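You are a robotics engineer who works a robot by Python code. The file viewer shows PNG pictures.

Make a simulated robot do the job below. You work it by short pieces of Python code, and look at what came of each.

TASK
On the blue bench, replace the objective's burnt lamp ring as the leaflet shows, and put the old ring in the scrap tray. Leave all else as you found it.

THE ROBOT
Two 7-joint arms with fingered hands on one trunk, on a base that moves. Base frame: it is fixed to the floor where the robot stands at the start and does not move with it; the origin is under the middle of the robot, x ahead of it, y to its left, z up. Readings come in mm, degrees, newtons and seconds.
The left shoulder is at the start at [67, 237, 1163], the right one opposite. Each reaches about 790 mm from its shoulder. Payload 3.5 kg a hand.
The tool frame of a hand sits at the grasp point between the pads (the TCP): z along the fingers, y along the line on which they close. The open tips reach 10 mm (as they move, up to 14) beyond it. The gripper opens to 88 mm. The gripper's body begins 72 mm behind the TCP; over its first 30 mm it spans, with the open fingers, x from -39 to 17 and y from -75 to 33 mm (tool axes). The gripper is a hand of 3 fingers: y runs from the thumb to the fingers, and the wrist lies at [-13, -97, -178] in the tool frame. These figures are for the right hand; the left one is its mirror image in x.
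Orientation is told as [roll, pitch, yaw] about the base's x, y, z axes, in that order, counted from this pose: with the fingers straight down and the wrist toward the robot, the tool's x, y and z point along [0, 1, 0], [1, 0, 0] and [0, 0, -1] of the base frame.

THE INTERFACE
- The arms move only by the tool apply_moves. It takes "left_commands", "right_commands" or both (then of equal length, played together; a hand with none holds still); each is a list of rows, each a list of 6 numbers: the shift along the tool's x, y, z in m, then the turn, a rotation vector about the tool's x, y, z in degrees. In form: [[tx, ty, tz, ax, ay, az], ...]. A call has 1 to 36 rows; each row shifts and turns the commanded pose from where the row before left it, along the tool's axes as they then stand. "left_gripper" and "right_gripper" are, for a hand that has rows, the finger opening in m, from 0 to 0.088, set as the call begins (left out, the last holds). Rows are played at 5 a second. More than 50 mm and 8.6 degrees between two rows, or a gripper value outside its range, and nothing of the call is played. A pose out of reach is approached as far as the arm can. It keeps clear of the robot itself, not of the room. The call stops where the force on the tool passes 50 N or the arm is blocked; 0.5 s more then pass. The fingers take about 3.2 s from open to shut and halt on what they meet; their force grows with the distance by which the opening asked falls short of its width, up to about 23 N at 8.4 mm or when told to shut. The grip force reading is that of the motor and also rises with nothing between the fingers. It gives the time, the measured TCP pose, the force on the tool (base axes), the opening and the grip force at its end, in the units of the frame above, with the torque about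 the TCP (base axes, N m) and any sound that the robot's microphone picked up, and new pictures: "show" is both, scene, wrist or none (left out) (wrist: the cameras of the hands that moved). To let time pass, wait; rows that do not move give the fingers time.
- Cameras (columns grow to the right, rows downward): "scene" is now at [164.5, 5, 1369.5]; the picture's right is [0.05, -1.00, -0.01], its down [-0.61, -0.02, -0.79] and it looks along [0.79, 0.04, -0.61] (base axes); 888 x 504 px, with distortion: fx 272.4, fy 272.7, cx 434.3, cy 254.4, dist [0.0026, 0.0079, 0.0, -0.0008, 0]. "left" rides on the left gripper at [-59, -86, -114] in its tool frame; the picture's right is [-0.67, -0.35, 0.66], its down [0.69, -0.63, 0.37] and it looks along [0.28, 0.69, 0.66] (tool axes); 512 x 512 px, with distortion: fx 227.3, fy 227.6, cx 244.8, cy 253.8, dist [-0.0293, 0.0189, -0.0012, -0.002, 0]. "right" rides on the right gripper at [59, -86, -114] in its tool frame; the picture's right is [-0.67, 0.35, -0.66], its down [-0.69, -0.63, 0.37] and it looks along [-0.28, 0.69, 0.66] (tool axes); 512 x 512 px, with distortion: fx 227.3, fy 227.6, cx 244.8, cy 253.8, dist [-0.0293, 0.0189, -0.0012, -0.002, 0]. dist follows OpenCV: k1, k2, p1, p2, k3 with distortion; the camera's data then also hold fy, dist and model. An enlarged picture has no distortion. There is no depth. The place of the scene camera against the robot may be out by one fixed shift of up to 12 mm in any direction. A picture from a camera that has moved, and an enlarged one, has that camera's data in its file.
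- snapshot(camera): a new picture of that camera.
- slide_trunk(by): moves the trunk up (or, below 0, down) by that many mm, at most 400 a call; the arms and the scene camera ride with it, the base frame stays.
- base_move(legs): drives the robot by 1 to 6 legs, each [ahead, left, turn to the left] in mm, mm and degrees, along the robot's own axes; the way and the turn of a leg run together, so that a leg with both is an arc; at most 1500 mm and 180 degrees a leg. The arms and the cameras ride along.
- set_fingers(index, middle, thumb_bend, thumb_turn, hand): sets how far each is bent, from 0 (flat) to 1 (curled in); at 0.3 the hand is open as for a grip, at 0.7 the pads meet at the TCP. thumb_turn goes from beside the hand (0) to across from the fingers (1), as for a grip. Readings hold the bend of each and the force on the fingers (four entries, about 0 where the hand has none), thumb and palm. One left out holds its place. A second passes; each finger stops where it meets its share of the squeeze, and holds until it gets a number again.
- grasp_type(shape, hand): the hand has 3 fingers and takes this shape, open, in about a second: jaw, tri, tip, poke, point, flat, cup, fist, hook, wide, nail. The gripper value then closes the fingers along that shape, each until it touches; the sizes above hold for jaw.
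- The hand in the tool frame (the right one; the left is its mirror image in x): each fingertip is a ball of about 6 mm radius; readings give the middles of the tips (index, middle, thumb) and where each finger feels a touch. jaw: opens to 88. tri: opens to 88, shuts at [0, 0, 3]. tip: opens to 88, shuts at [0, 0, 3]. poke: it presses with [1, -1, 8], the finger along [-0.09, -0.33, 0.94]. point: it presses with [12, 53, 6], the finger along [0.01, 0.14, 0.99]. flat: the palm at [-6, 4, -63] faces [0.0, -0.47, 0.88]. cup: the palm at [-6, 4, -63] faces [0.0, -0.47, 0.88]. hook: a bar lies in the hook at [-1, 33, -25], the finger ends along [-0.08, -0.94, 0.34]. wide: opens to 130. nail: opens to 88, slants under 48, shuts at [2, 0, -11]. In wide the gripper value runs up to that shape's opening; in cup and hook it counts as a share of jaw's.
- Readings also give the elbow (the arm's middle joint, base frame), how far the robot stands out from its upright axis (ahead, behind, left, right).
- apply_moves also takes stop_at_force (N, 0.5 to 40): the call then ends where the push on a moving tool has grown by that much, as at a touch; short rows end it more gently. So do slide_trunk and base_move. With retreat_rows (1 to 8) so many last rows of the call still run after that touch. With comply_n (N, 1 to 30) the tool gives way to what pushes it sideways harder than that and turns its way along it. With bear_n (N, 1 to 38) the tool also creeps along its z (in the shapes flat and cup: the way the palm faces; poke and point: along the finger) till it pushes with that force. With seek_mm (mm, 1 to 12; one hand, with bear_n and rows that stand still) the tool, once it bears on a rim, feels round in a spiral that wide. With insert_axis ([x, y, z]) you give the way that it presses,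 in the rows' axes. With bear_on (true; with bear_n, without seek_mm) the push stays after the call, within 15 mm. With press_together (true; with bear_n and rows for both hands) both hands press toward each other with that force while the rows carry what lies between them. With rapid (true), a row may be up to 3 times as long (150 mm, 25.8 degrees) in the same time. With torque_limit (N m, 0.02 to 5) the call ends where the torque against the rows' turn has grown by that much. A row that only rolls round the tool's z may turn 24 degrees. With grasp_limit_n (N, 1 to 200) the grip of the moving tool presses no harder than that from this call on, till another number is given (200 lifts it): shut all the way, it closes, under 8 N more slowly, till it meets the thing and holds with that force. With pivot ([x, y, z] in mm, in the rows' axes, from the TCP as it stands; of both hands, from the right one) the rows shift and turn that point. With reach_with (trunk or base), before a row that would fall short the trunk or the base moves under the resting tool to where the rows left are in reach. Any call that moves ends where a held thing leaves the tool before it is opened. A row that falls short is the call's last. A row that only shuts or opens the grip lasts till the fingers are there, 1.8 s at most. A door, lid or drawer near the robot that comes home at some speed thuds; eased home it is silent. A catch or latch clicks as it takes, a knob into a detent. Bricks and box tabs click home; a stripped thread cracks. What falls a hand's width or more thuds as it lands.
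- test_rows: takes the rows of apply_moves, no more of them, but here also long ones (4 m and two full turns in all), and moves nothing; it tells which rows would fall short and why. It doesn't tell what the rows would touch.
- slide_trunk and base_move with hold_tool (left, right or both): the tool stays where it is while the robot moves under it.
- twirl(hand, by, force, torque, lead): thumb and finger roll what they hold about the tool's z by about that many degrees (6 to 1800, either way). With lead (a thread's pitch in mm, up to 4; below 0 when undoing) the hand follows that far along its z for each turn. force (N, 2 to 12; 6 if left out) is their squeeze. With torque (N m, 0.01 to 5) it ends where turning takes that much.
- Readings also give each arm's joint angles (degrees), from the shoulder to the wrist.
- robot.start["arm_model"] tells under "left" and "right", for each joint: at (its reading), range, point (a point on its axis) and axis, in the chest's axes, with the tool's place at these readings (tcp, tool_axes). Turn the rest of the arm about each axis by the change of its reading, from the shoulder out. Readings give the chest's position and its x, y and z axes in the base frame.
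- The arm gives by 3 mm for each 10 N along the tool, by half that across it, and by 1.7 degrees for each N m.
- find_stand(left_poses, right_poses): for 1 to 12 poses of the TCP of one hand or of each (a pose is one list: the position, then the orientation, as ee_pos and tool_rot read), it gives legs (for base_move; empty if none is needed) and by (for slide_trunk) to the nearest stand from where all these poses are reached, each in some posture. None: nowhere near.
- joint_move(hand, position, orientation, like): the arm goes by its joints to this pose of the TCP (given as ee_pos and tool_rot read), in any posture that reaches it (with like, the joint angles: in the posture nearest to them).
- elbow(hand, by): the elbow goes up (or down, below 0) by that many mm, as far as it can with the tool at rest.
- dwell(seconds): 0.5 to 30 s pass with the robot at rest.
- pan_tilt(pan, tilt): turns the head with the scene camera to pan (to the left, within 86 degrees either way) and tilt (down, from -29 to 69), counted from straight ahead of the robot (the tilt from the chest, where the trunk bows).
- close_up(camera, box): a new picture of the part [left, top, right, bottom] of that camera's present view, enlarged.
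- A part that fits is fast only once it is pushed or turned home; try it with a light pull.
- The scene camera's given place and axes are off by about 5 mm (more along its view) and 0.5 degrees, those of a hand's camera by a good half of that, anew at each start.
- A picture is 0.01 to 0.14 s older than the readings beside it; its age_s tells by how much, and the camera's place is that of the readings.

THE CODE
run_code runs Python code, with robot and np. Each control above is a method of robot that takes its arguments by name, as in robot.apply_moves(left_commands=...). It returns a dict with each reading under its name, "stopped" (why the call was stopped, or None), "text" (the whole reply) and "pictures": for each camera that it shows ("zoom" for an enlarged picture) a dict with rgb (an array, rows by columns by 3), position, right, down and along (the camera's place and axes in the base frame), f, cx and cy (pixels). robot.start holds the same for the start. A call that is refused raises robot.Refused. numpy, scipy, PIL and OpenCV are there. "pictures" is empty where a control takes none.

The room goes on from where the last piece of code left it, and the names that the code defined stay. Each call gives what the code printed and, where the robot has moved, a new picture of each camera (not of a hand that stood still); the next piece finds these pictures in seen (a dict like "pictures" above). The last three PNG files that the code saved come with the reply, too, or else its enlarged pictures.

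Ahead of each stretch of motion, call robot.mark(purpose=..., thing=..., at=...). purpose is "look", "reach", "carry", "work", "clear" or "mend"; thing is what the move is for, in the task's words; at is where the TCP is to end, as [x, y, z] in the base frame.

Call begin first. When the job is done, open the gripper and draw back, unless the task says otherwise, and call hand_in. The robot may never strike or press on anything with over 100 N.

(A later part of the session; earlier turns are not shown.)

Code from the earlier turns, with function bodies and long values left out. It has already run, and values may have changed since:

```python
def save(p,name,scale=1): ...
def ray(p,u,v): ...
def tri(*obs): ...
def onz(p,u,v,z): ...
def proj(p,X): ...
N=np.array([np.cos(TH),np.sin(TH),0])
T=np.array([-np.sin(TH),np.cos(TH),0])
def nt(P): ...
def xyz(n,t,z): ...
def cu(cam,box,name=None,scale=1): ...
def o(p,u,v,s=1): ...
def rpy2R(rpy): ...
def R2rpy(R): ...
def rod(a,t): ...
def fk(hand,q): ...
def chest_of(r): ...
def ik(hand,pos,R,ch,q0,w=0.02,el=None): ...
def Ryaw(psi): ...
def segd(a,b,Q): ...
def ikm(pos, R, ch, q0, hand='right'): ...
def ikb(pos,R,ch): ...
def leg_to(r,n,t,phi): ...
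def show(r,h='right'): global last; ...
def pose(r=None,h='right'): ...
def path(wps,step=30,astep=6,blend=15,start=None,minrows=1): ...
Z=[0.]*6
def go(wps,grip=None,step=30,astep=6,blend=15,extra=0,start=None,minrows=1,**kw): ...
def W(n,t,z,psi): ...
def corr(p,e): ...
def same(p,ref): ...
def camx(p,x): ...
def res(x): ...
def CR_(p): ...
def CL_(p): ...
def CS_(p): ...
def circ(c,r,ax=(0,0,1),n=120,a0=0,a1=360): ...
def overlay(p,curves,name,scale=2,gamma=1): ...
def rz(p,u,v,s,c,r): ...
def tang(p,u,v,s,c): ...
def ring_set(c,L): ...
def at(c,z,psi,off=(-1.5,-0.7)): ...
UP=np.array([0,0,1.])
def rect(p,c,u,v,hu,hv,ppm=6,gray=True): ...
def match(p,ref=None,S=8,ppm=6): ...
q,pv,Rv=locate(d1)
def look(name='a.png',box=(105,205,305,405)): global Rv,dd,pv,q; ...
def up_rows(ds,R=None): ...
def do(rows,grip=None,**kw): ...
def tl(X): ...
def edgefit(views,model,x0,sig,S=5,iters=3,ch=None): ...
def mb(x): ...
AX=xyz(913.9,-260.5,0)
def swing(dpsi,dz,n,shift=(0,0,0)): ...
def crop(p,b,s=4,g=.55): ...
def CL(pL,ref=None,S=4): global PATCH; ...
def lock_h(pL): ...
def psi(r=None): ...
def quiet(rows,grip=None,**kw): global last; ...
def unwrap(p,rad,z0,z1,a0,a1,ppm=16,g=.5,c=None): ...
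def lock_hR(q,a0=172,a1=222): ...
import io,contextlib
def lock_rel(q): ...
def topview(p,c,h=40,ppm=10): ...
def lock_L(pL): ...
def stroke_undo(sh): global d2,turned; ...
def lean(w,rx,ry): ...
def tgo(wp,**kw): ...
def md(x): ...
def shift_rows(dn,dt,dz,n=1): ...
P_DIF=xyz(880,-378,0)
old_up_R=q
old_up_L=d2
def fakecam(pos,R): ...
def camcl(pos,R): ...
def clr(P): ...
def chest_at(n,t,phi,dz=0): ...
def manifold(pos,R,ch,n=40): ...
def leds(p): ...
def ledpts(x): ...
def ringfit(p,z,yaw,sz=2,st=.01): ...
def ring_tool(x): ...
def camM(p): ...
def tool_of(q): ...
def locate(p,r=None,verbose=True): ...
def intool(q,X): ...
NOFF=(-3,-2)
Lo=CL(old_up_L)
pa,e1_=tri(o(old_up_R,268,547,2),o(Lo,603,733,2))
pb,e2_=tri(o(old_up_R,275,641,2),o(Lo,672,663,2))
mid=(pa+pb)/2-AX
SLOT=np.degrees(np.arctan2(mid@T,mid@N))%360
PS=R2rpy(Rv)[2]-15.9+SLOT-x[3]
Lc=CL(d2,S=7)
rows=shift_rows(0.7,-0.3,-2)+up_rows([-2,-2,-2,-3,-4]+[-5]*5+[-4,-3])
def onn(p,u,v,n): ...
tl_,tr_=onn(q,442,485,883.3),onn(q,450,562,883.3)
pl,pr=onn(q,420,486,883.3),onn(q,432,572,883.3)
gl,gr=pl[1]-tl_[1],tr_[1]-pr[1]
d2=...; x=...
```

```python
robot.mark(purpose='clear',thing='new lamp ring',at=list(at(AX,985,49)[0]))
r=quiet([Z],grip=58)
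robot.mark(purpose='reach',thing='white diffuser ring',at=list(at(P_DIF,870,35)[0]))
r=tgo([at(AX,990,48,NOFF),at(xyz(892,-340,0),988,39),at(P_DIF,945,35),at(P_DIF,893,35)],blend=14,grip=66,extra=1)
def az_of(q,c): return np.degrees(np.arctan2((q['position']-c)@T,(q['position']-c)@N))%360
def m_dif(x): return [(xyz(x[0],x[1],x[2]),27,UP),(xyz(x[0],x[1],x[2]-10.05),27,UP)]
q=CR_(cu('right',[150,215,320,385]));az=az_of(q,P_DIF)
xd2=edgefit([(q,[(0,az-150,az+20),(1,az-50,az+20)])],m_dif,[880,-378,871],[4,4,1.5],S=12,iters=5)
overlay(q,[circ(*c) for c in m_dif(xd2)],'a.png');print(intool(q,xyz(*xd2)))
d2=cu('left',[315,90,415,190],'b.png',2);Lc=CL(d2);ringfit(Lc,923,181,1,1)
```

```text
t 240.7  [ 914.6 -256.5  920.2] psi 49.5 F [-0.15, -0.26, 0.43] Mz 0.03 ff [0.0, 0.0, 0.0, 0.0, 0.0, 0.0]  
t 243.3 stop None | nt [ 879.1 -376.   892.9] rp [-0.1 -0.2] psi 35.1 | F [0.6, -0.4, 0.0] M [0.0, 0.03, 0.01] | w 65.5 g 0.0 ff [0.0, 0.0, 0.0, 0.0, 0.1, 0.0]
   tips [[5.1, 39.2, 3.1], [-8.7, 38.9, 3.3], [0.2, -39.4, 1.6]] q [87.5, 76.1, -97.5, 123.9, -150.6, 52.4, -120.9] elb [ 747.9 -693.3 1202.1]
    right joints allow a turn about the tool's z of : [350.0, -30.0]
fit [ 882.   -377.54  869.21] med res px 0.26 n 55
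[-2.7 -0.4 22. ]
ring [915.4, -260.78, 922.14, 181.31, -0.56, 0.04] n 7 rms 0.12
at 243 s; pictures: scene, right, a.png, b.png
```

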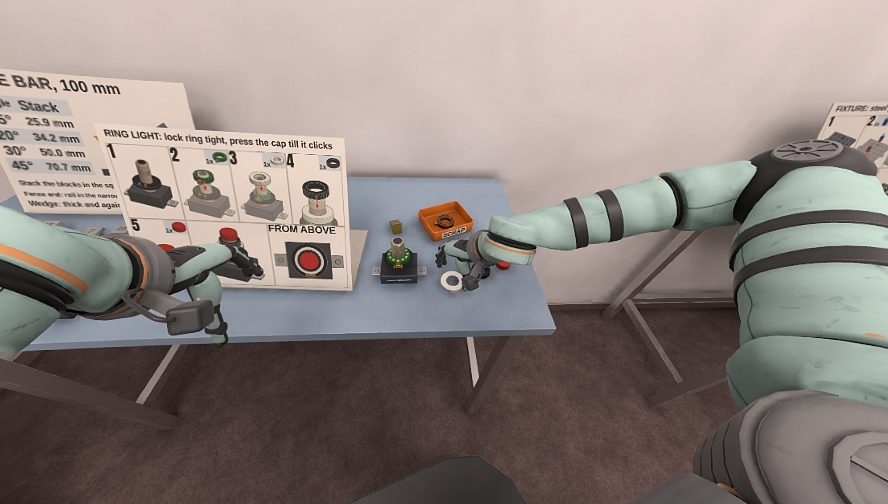

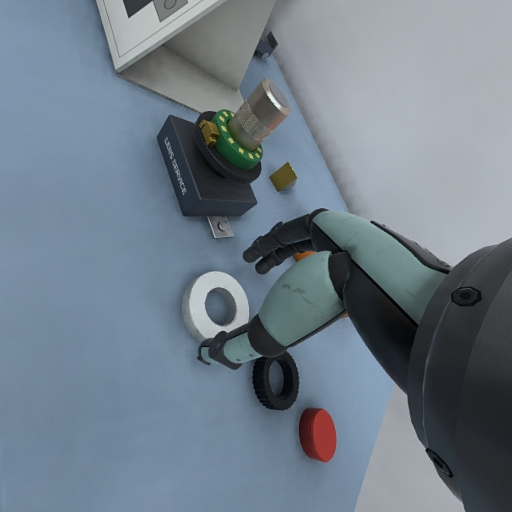

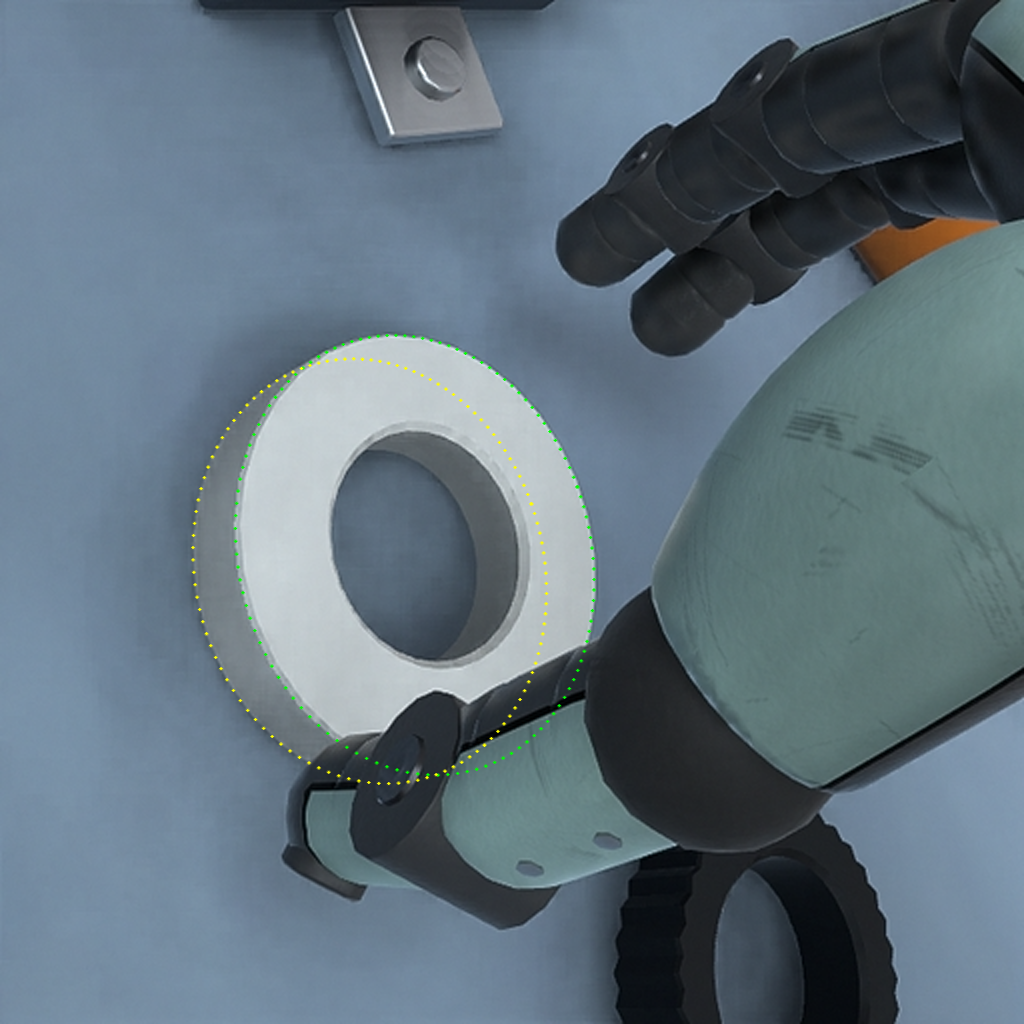

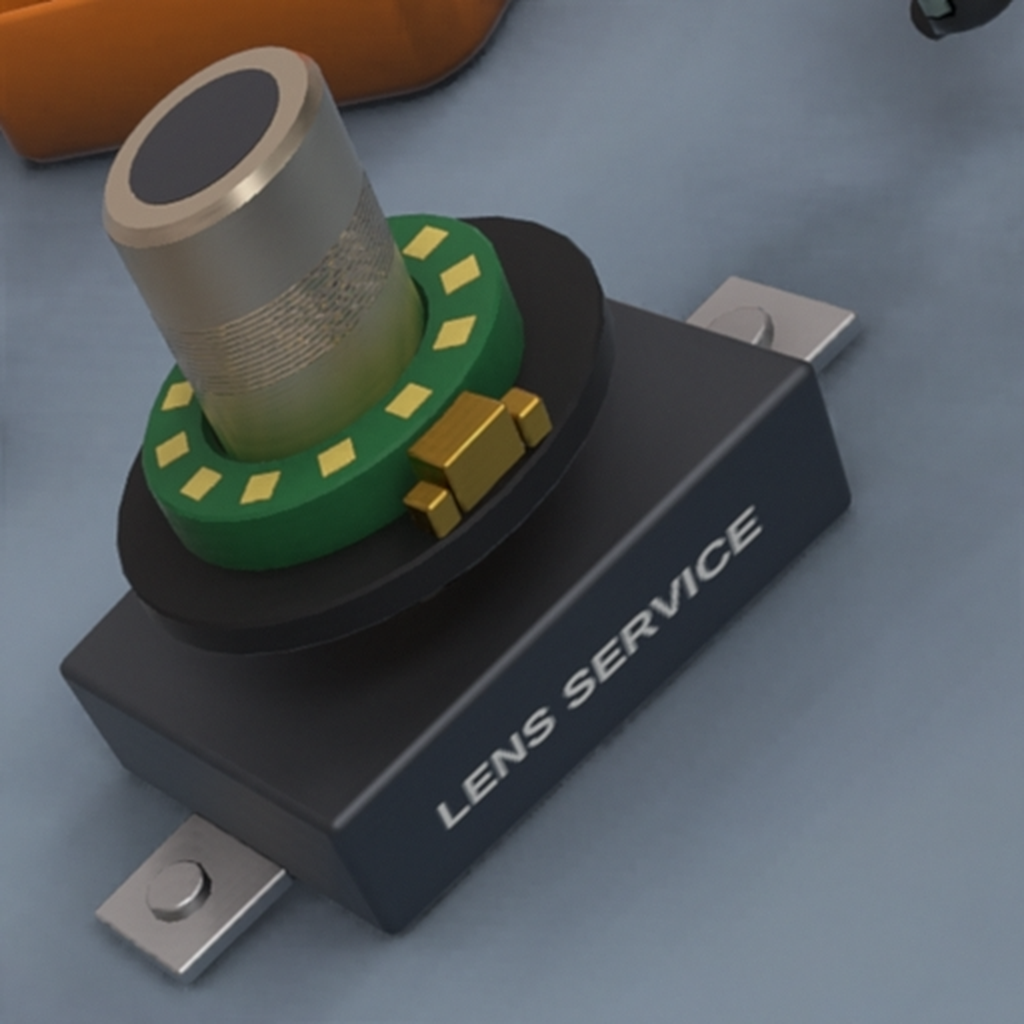

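```python
new_home_L=d2
# register the left camera on the barrel top for its new place
def regL(pL):
    p=CL(pL)
    with contextlib.redirect_stdout(io.StringIO()):
        x=edgefit([(p,[(0,0,360),(1,90,220)])],lambda x:[(xyz(x[0],x[1],962.48),9.49,UP),(xyz(x[0],x[1],960.47),13.9,UP)],[913.74,-260.44],[3,3],S=3)
    return x-np.array([913.74,-260.44])
LB=regL(d2);print('left bias',LB)
r=do([[-.0007,0,.005,0,0,0],[0,0,.006,0,0,0],[0,0,.005,0,0,0],[0,0,.004,0,0,0],[0,0,.0022,0,0,0]],stop_at_force=2)
r=do([Z],grip=0,grasp_limit_n=9)
q=CR_(cu('right',[150,215,320,385]));az=az_of(q,P_DIF);p_,R_=tool_of(q)
xd2=edgefit([(q,[(0,az-140,az+10),(1,az-50,az+10)])],m_dif,nt(p_+R_@[-2,-1,-.5]),[4,4,1.5],S=8,iters=4);e=intool(q,xyz(*xd2));print(e)
overlay(q,[circ(*c) for c in m_dif(xd2)],'c.png')
ff=r['right_finger forces']
if min(ff[0],ff[1],ff[4])>1 and e[2]<1.2:
    DOFF=tuple(e[:2])
    robot.mark(purpose='carry',thing='white diffuser ring',at=list(at(AX,933,42,DOFF)[0]))
    r=tgo([at(P_DIF,945,35),at(xyz(892,-340,0),992,39),at(AX,995,42,DOFF),at(AX,979,42,DOFF)],blend=12,extra=2)
    d1=look();az=az_of(q,AX)
    xr=edgefit([(q,[(0,az-140,az+10),(1,az-50,az+10)])],m_dif,nt(pv+Rv@e),[4,4,1.],S=6,iters=4);print(intool(q,xyz(*xr)))
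    d2=cu('left',[280,45,410,175]);Lc=CL(d2)
    xl=edgefit([(Lc,[(0,90,190),(1,85,190),(0,270,370)])],m_dif,xr,[4,4,.05],S=4);print(xl[:2]-LB)
    overlay(q,[circ(*c) for c in m_dif(xr)],'a.png');overlay(Lc,[circ(*c) for c in m_dif(xl)],'b.png')
```

```text
left bias [0.12561367 0.27074617]
t 244.7 stop None | nt [ 879.  -378.6  869.9] rp [-0.1 -0.2] psi 35.1 | F [-0.9, 0.4, 1.2] M [0.04, -0.02, 0.0] | w 65.4 g 0.1 ff [0.0, 0.9, 0.0, 0.0, 0.1, 0.1]
   tips [[5.1, 39.2, 3.1], [-8.7, 38.9, 3.3], [0.2, -39.4, 1.6]] q [83.9, 74.4, -97.5, 122.2, -154.8, 51.3, -118.6] elb [ 753.5 -690.1 1184.9]
    right_touch : [None, [-7.1, 38.7, 9.8], None]
    right joints allow a turn about the tool's z of : [350.0, -30.0]
t 246.2 stop None | nt [ 878.9 -378.7  870.2] rp [-0.2 -0.1] psi 35.1 | F [-0.5, 0.5, 2.4] M [-0.07, 0.04, 0.02] | w 47.0 g 8.7 ff [4.8, 3.0, 0.1, 0.0, 9.4, 0.1]
   tips [[4.8, 29.2, 2.9], [-8.9, 28.5, 2.9], [0.3, -31.2, 2.7]] q [84.0, 74.4, -97.6, 122.1, -154.5, 51.3, -118.8] elb [ 751.8 -687.6 1187.5]
    left_mean force : [-0.15, -0.01, 0.13]
    right_mean force : [-0.12, -0.02, 1.24]
    right_touch : [[3.6, 25.3, 2.8], [-9.2, 24.0, 3.0], [-0.5, -28.5, 5.2]]
    right joints allow a turn about the tool's z of : [350.0, -30.0]
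fit [ 880.62 -378.22  870.02] med res px 0.25 n 52
[-2.2 -0.3 -0.5]
t 248.7 stop None | nt [ 913.8 -256.9  979.1] rp [ 0.3 -0.2] psi 41.9 | F [0.7, -0.5, -0.2] M [-0.03, 0.0, -0.02] | w 46.6 g 8.5 ff [4.8, 3.2, 0.1, 0.0, 8.0, 0.0]
   tips [[4.8, 29.2, 2.9], [-10.3, 28.5, 2.2], [0.3, -31.2, 2.7]] q [102.3, 60.0, -93.8, 107.5, -126.8, 55.4, -137.1] elb [ 783.7 -601.4 1240.3]
    left_mean force : [0.0, -0.01, 0.0]
    right_mean force : [0.36, 0.11, -0.3]
    right_touch : [[2.6, 25.2, 3.7], [-8.6, 25.2, 3.1], [-0.6, -27.4, 2.7]]
    right joints allow a turn about the tool's z of : [350.0, -20.0]
vis [ 913.7 -257.9  979.2] rpy [0.3, -0.07, 41.92] minus reading [-0.1 -1.   0.1] e [-0.11  1.61 -2.25 -0.04 -0.11 -0.13]
fit [ 914.56 -260.04  980.36] med res px 0.23 n 52
[-2.2 -0.8 -1.2]
fit [ 915.92 -260.75  980.38] med res px 0.04 n 76
[ 915.7905975  -261.02507748]
at 249 s; pictures: scene, right, c.png, a.png, b.png
```

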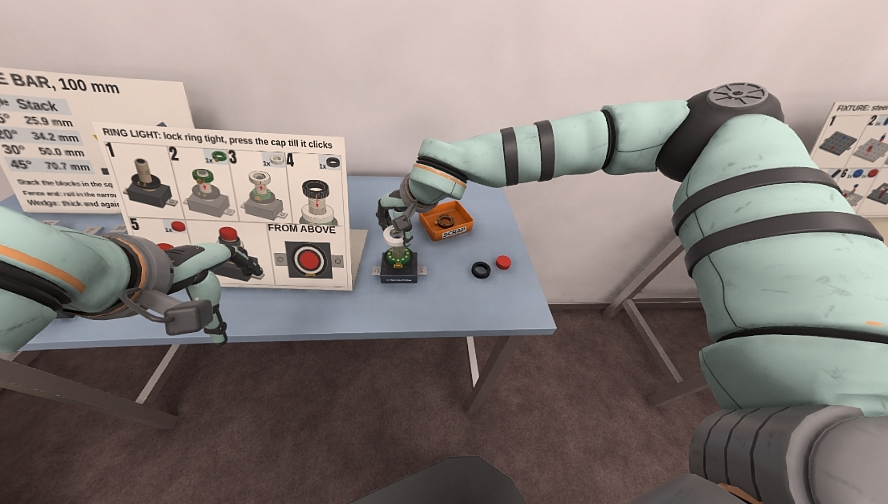

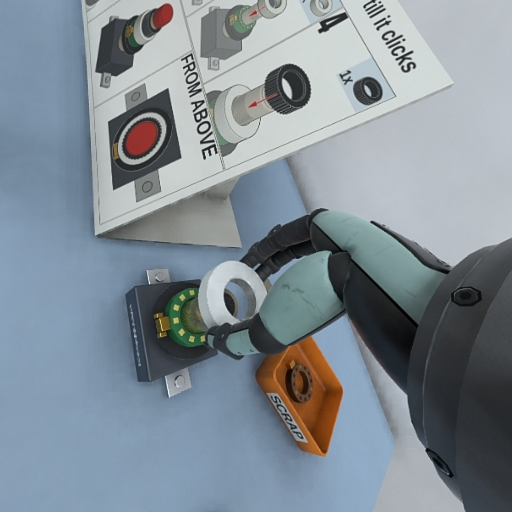

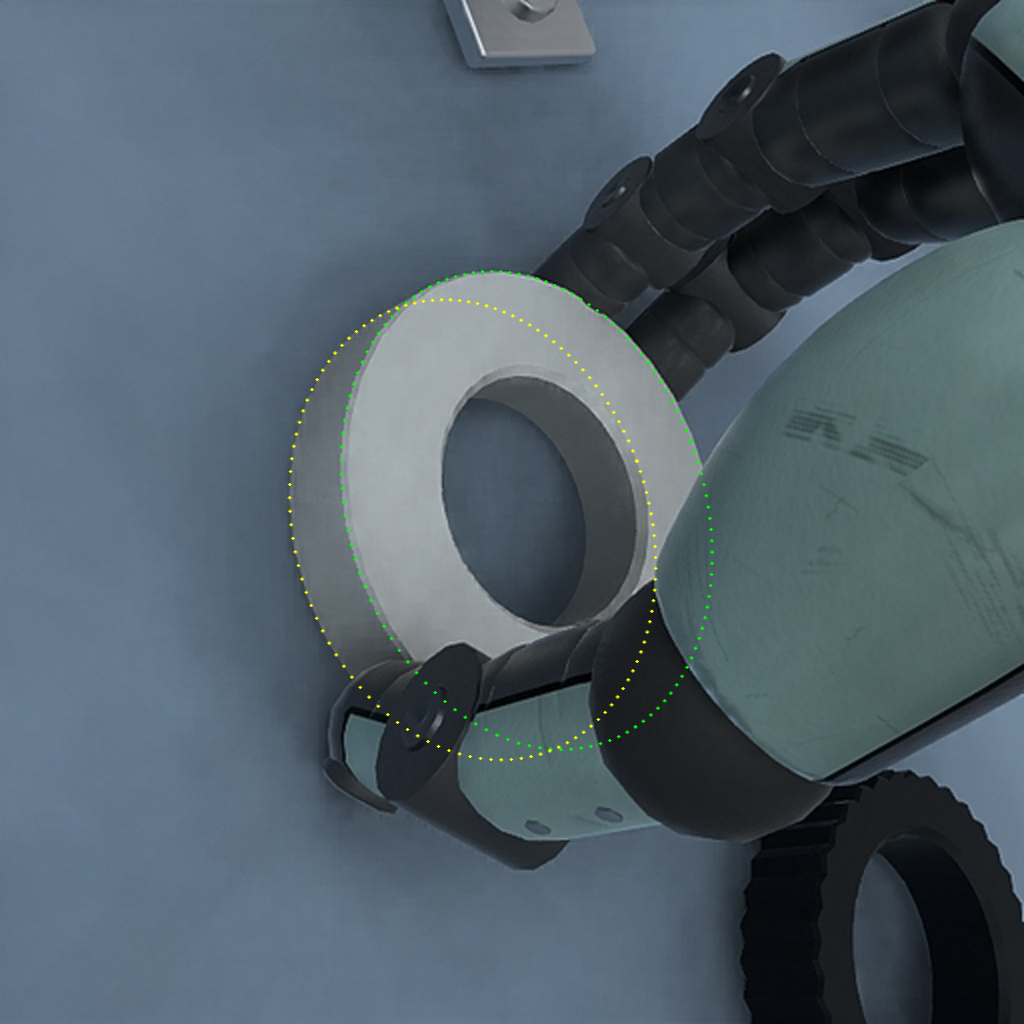

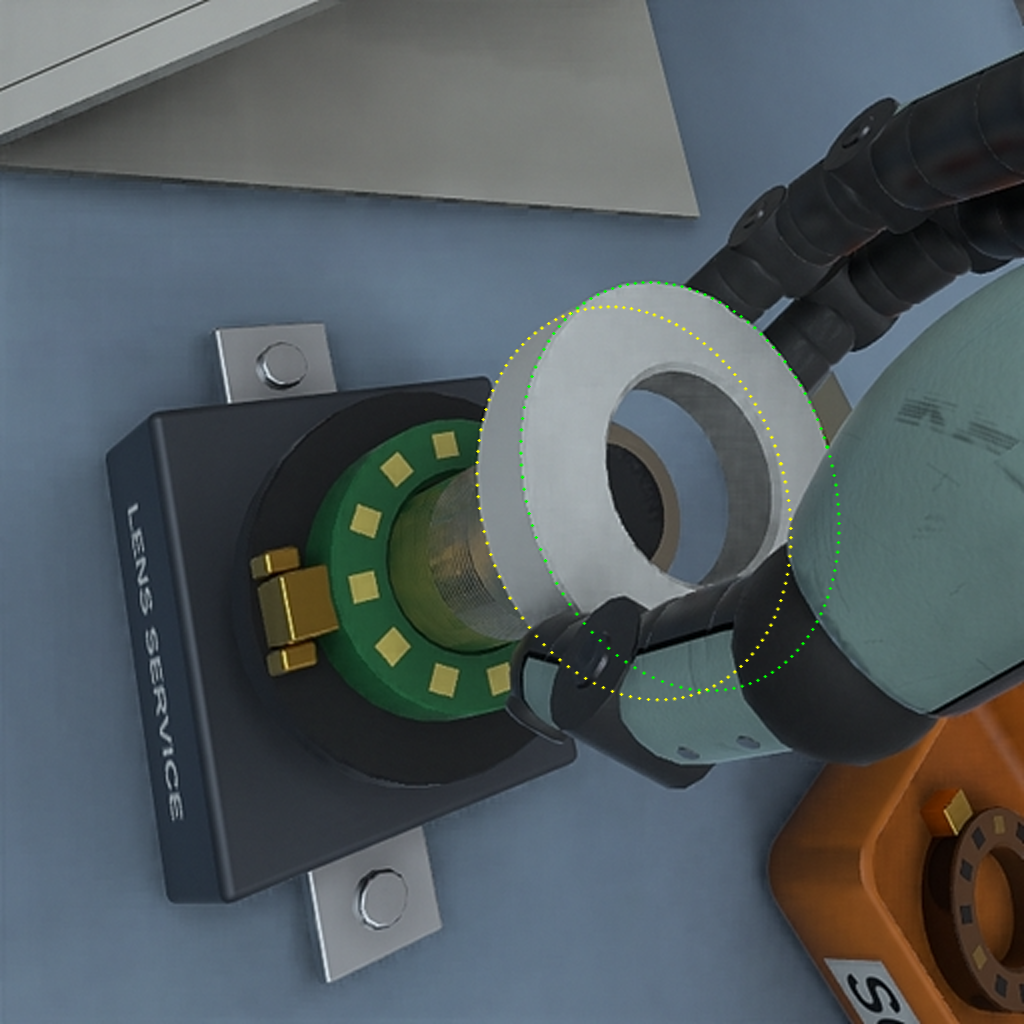

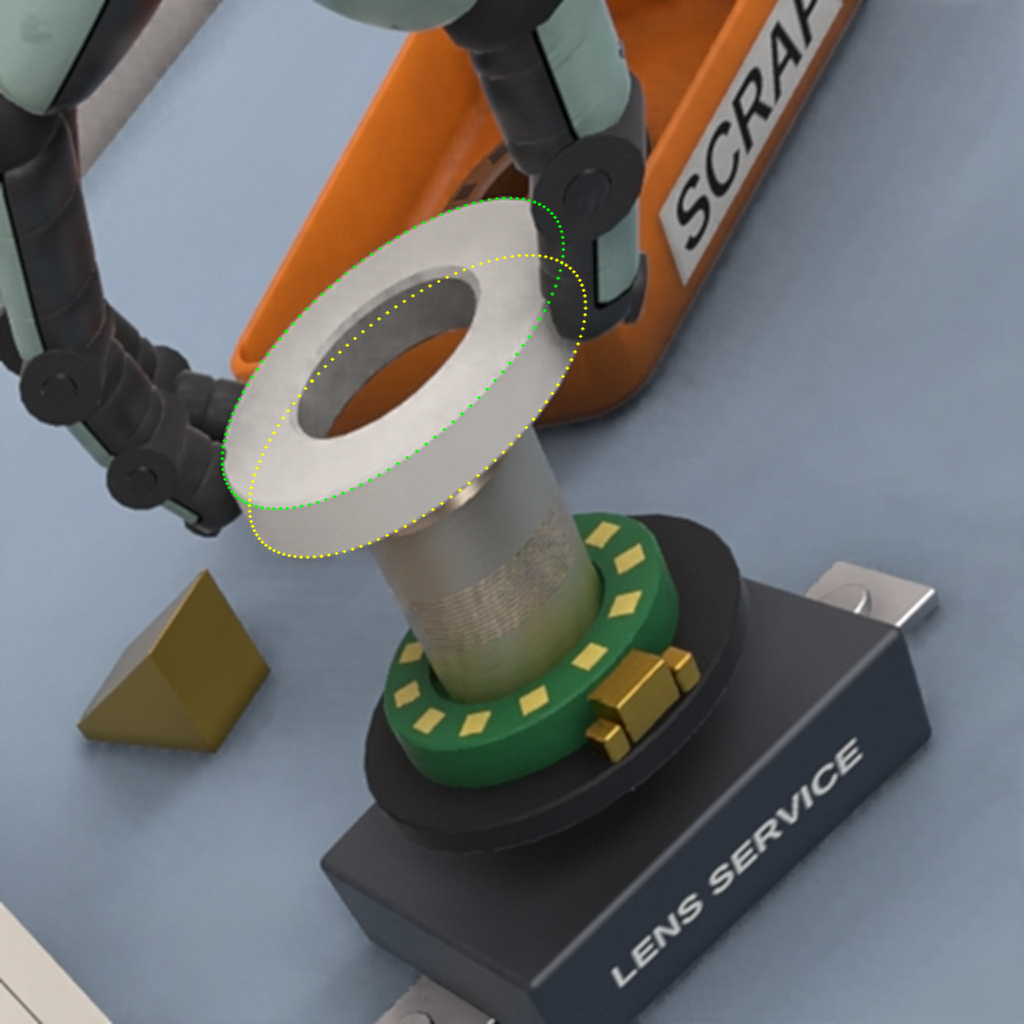

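```python
rows=shift_rows(-0.7,-0.2,-3)+up_rows([-2.5,-2,-2,-3,-4]+[-5]*4+[-4,-3,-2,-2,-1.5,-1.5,-1.5])
r=do(rows,stop_at_force=4)
d1=look();d2=cu('left',[295,60,415,180],'b.png',2);Lc=CL(d2)
xl=edgefit([(Lc,[(0,95,190),(1,90,190)])],m_dif,[914,-260.3,933.4],[.3,.3,2],S=4)
```

```text
t 252.8 stop stopped in row 17 (right hand): the force on the tool changed by as much as was asked; the commanded pose now lies on the row's line, as far along as the tool got | nt [ 913.6 -259.1  930.8] rp [ 0.3 -0.3] psi 41.8 | F [0.5, 0.4, 1.7] M [-0.02, 0.02, 0.01] | w 46.5 g 8.4 ff [5.2, 3.5, 0.1, 0.1, 8.3, 0.0]
   tips [[5.1, 28.7, 3.5], [-10.3, 28.5, 2.2], [-0.1, -31.4, 2.6]] q [96.9, 57.6, -95.0, 106.6, -134.2, 52.7, -131.8] elb [ 792.2 -597.5 1208.1]
    right_touch : [[4.6, 25.0, 3.8], [-8.8, 24.6, 2.5], [-1.2, -26.7, 2.6]]
    right joints allow a turn about the tool's z of : [350.0, -20.0]
    stopped in row 17 (right hand) : the force on the tool changed by as much as was asked; the commanded pose now lies on the row's line, as far along as the tool got
vis [ 913.4 -258.1  931.2] rpy [0.36, -0.07, 41.93] minus reading [-0.2  1.   0.4] e [-0.33  1.68 -1.18 -0.11 -0.16  0.  ]
fit [ 914.01 -260.42  933.42] med res px 0.03 n 48
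at 253 s; pictures: scene, right, a.png, b.png
```

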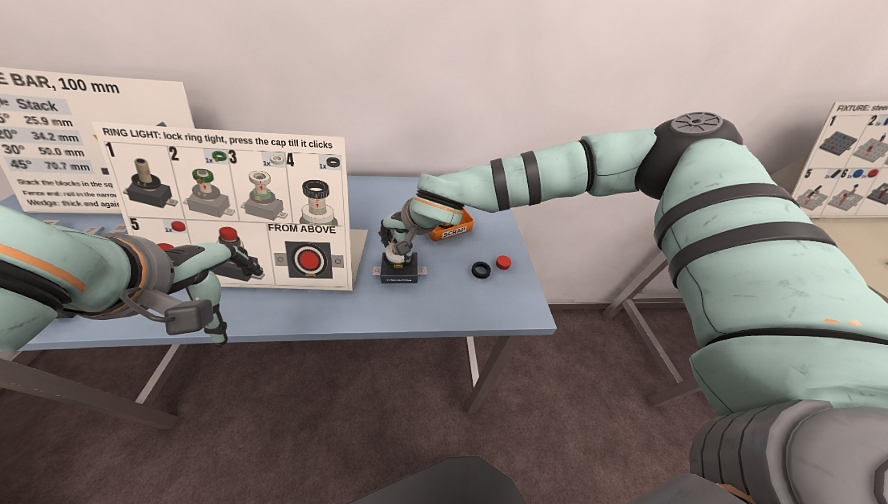

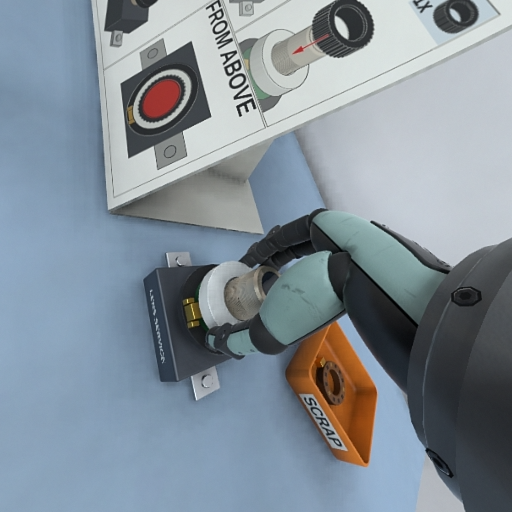

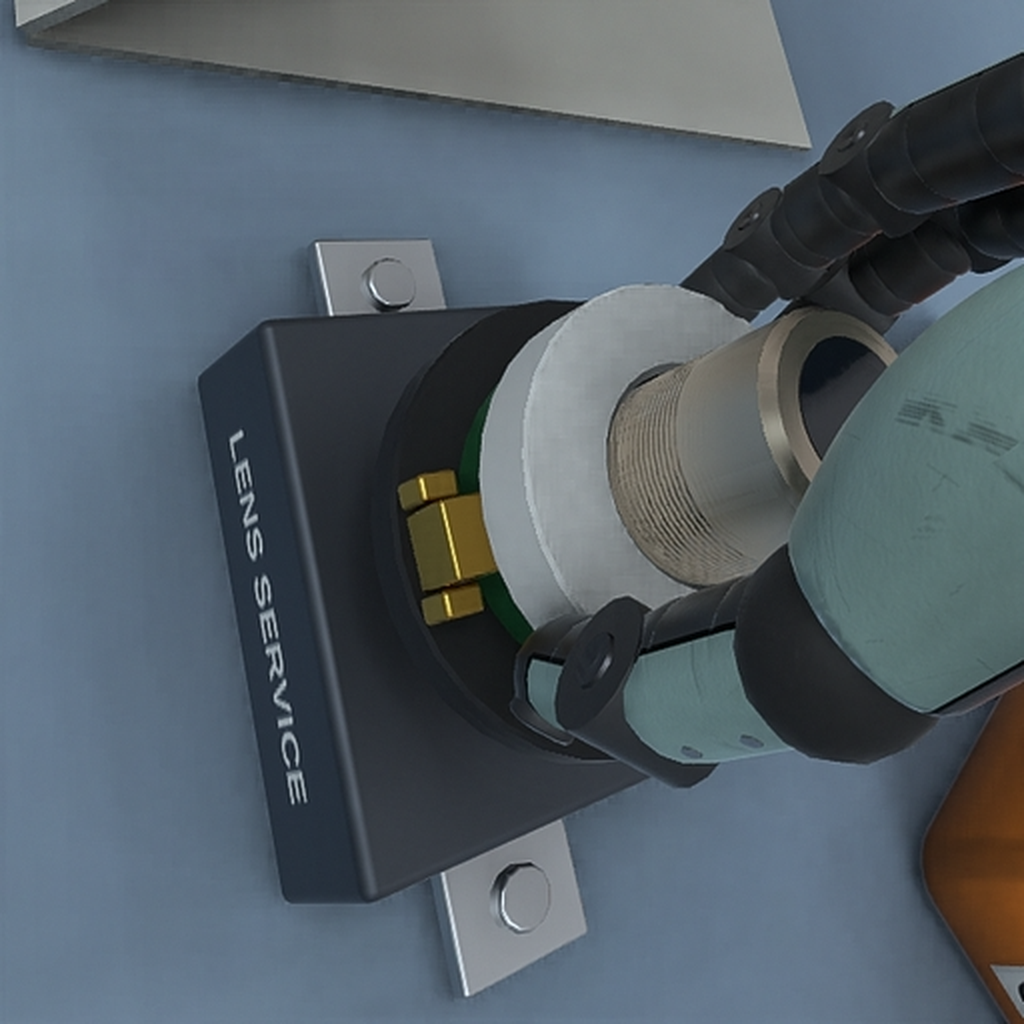

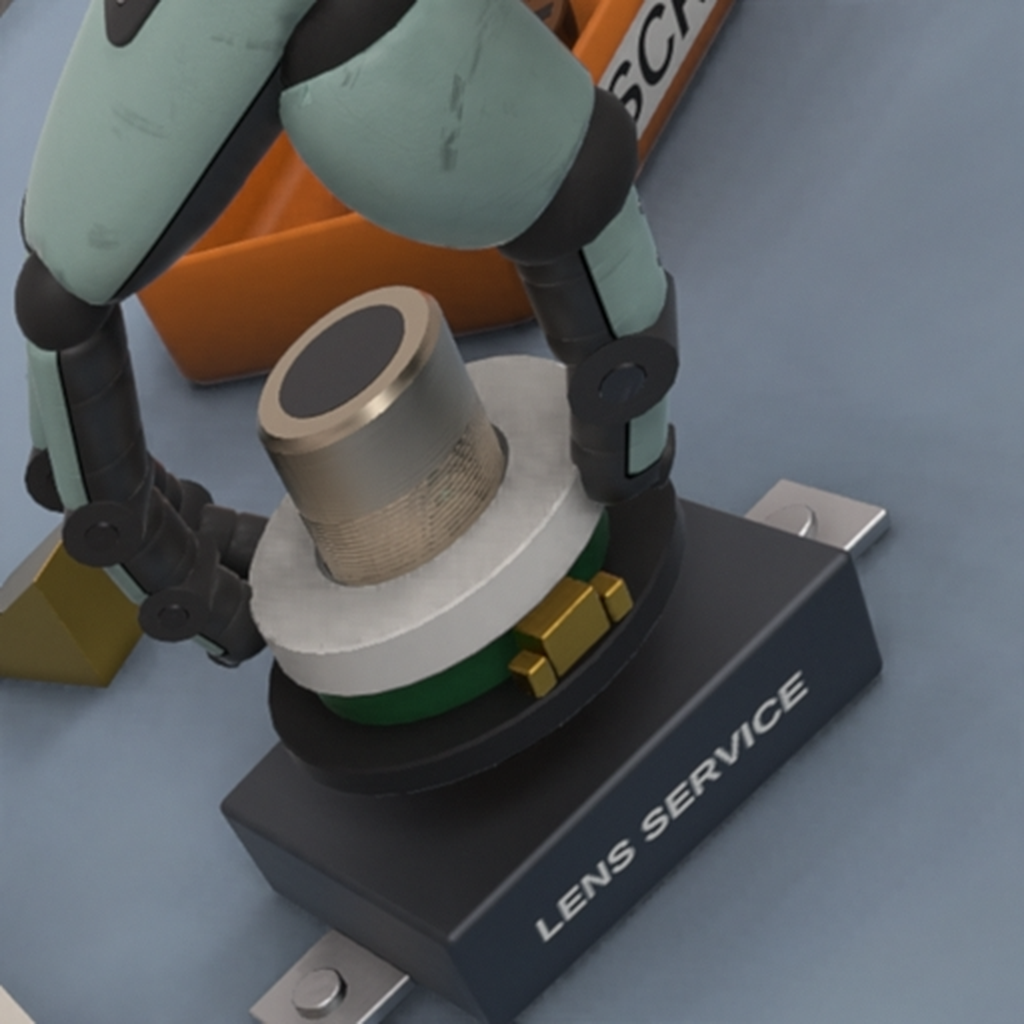

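```python
robot.mark(purpose='clear',thing='white diffuser ring',at=list(at(AX,985,42)[0]))
r=quiet([Z],grip=63)
P_LOCK2=xyz(911.5,-447.5,0)
robot.mark(purpose='reach',thing='lock ring',at=list(at(P_LOCK2,871,35)[0]))
r=tgo([at(AX,992,42,DOFF),at(xyz(912,-365,0),986,38),at(P_LOCK2,935,35),at(P_LOCK2,894,35)],blend=14,extra=1)
def m_lock(x): return [(xyz(x[0],x[1],x[2]),21.6,UP),(xyz(x[0],x[1],x[2]-11.3),21.6,UP)]
q=CR_(cu('right',[150,215,320,385]));az=az_of(q,P_LOCK2)
xk=edgefit([(q,[(0,az-215,az-80),(1,az-60,az+30)])],m_lock,[911.5,-447.5,871.5],[4,4,1.5],S=12,iters=5)
overlay(q,[circ(*c) for c in m_lock(xk)],'a.png',2,.7);print(intool(q,xyz(*xk)))
```

```text
t 253.9  [ 913.4 -258.8  930.4] psi 41.8 F [0.24, 0.09, 0.5] Mz 0.01 ff [0.0, 0.0, 0.0, 0.0, 0.0, 0.0]  
t 257.5 stop None | nt [ 909.4 -445.5  894.5] rp [0.  0.2] psi 35.2 | F [0.3, 0.4, -0.4] M [-0.05, -0.03, -0.01] | w 64.3 g 0.0 ff [0.0, 0.1, 0.0, 0.0, 0.0, 0.1]
   tips [[5.4, 37.2, 3.3], [-9.8, 36.7, 2.8], [0.0, -37.8, 2.8]] q [85.0, 86.4, -97.3, 119.3, -136.9, 40.3, -134.7] elb [ 712.5 -732.4 1211. ]
    right joints allow a turn about the tool's z of : [360.0, -10.0]
fit [ 913.65 -447.15  871.55] med res px 0.58 n 55
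[-2.7  1.8 23.9]
at 258 s; pictures: scene, right, a.png
```

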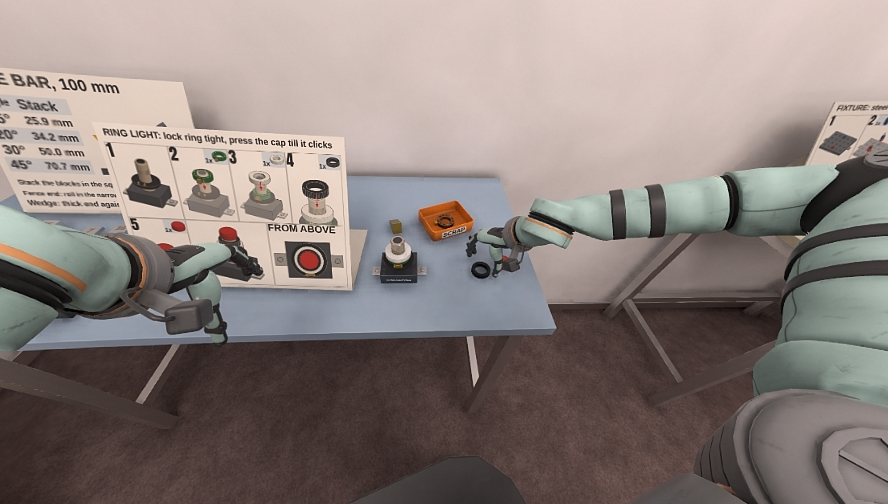

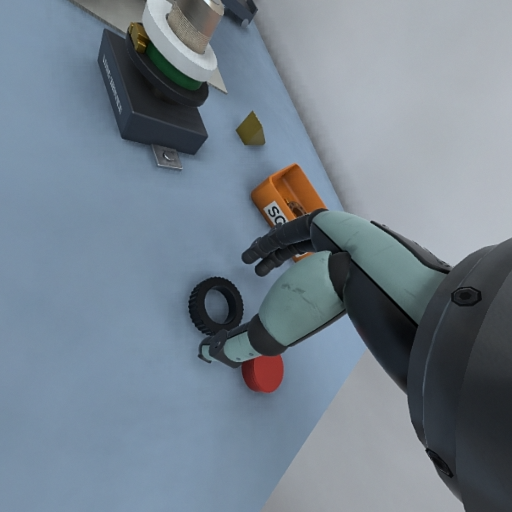

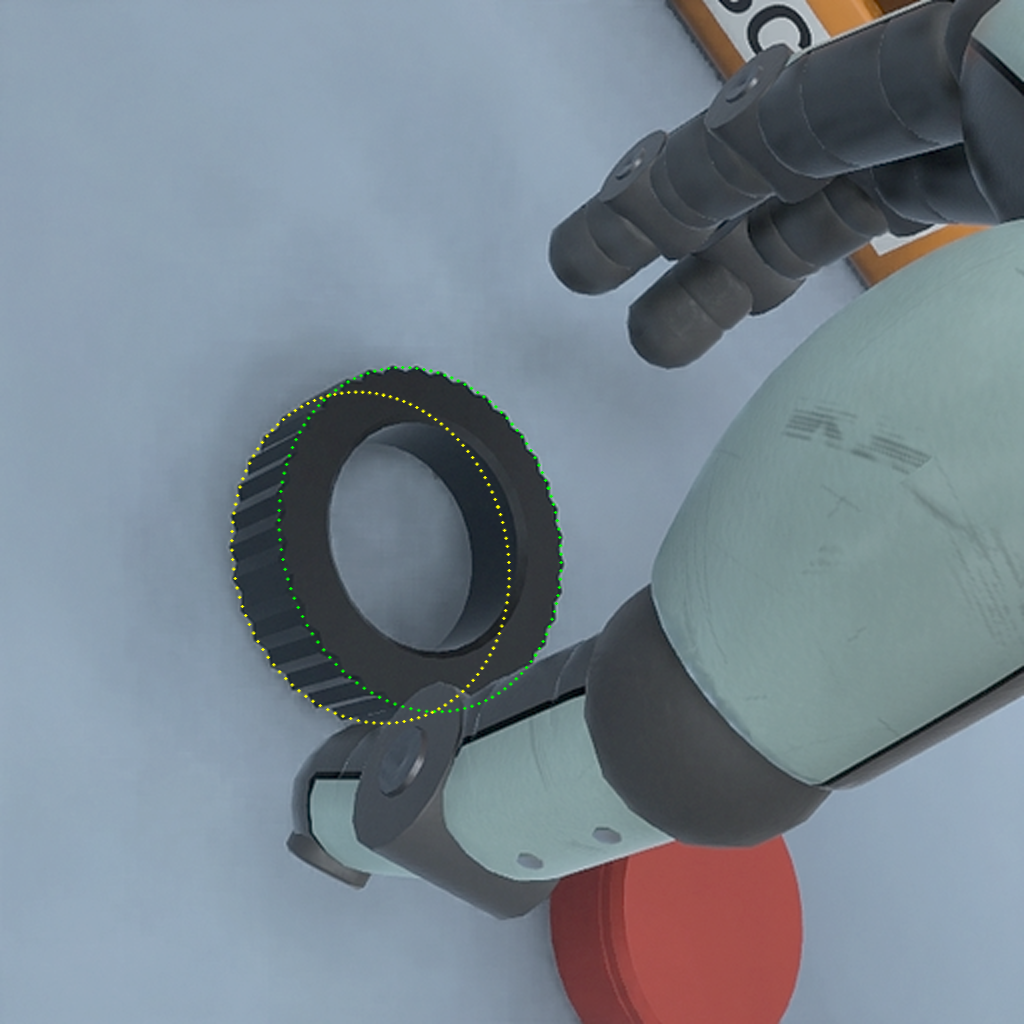

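```python
r=do([[-.0005,.0015,.005,0,0,0],[0,0,.006,0,0,0],[0,0,.006,0,0,0],[0,0,.004,0,0,0],[0,0,.0023,0,0,0]],grip=54,stop_at_force=2)
r=do([Z],grip=0,grasp_limit_n=10)
q=CR_(cu('right',[150,215,320,385]));az=az_of(q,P_LOCK2);p_,R_=tool_of(q)
xk=edgefit([(q,[(0,az-190,az-80),(1,az-60,az+15)])],m_lock,nt(p_+R_@[-2,-1,-.5]),[4,4,1.],S=8,iters=4);e=intool(q,xyz(*xk));print(e)
overlay(q,[circ(*c) for c in m_lock(xk)],'c.png',2,.7)
ff=r['right_finger forces']
if min(ff[0],ff[1],ff[4])>1 and e[2]<1.5:
    KOFF=tuple(e[:2])
    robot.mark(purpose='carry',thing='lock ring',at=list(at(AX,949,58,KOFF)[0]))
    r=tgo([at(P_LOCK2,935,35),at(xyz(912,-350,0),992,42),at(AX,995,54,KOFF),at(AX,980,57,KOFF)],blend=12,extra=2)
    d1=look();az=az_of(q,AX)
    xr=edgefit([(q,[(0,az-190,az-80),(1,az-60,az+15)])],m_lock,nt(pv+Rv@e),[4,4,.7],S=6,iters=4);print(intool(q,xyz(*xr)))
    d2=cu('left',[280,45,410,175]);Lc=CL(d2)
    xl=edgefit([(Lc,[(1,95,205),(0,275,390)])],m_lock,xr,[4,4,.05],S=5);print(xl[:2]-LB)
    overlay(q,[circ(*c) for c in m_lock(xr)],'a.png',2,.7);overlay(Lc,[circ(*c) for c in m_lock(xl)],'b.png',2,.7)
```

```text
t 258.9 stop None | nt [ 913.2 -444.7  871.9] rp [0.1 0.2] psi 35.4 | F [-0.5, -0.3, 0.2] M [0.0, 0.02, 0.0] | w 54.0 g 0.1 ff [0.0, 0.0, 0.0, 0.0, 0.1, 0.0]
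   tips [[5.2, 32.1, 4.2], [-10.0, 32.4, 2.9], [-1.2, -33.6, 3.5]] q [82.9, 83.8, -98.9, 117.1, -141.5, 38.0, -130.2] elb [ 722.7 -730.4 1201.7]
    right joints allow a turn about the tool's z of : [360.0, -10.0]
t 260.4 stop None | nt [ 913.1 -444.9  872. ] rp [0.  0.2] psi 35.1 | F [0.1, 0.0, 0.5] M [0.03, 0.01, -0.02] | w 37.0 g 7.2 ff [4.3, 2.7, 0.1, 0.1, 7.2, 0.0]
   tips [[4.3, 23.7, 3.2], [-9.8, 24.8, 2.5], [0.0, -27.5, 2.0]] q [82.9, 83.8, -98.9, 117.1, -141.5, 38.1, -130.2] elb [ 722.7 -730.4 1201.7]
    left_mean force : [0.1, 0.06, -0.07]
    right_mean force : [-0.04, 0.11, 0.09]
    right_touch : [[4.7, 20.5, 2.8], [-7.7, 19.6, 3.4], [1.6, -22.3, 2.2]]
    right joints allow a turn about the tool's z of : [360.0, -10.0]
fit [ 914.11 -446.74  872.53] med res px 0.71 n 40
[-2.6 -0.7  0.3]
t 264.1 stop None | nt [ 909.6 -259.2  979.1] rp [-0.3  0. ] psi 56.8 | F [-0.1, -0.1, -1.0] M [0.03, -0.03, 0.0] | w 36.7 g 7.2 ff [4.9, 2.9, 0.0, 0.1, 7.9, 0.0]
   tips [[4.3, 23.7, 3.2], [-9.8, 24.8, 2.5], [0.7, -27.5, 4.0]] q [101.1, 61.5, -93.5, 104.9, -112.4, 46.7, -158.9] elb [ 780.2 -611.9 1236.9]
    left_mean force : [-0.15, -0.01, 0.0]
    right_mean force : [-0.16, -0.18, -0.44]
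    right_touch : [[4.7, 20.7, 3.7], [-7.2, 19.8, 3.2], [0.2, -22.9, 3.2]]
    right joints allow a turn about the tool's z of : [360.0, 0.0]
vis [ 910.3 -258.3  978.7] rpy [-0.35, 0.08, 56.95] minus reading [ 0.7  0.9 -0.4] e [-0.42 -0.31 -0.94 -0.01 -0.07 -0.08]
fit [ 912.01 -260.37  978.42] med res px 0.52 n 43
[-2.6 -0.8  0.2]
fit [ 914.07 -261.45  978.44] med res px 0.5 n 54
[ 913.9490735  -261.71673406]
at 264 s; pictures: scene, right, c.png, a.png, b.png
```

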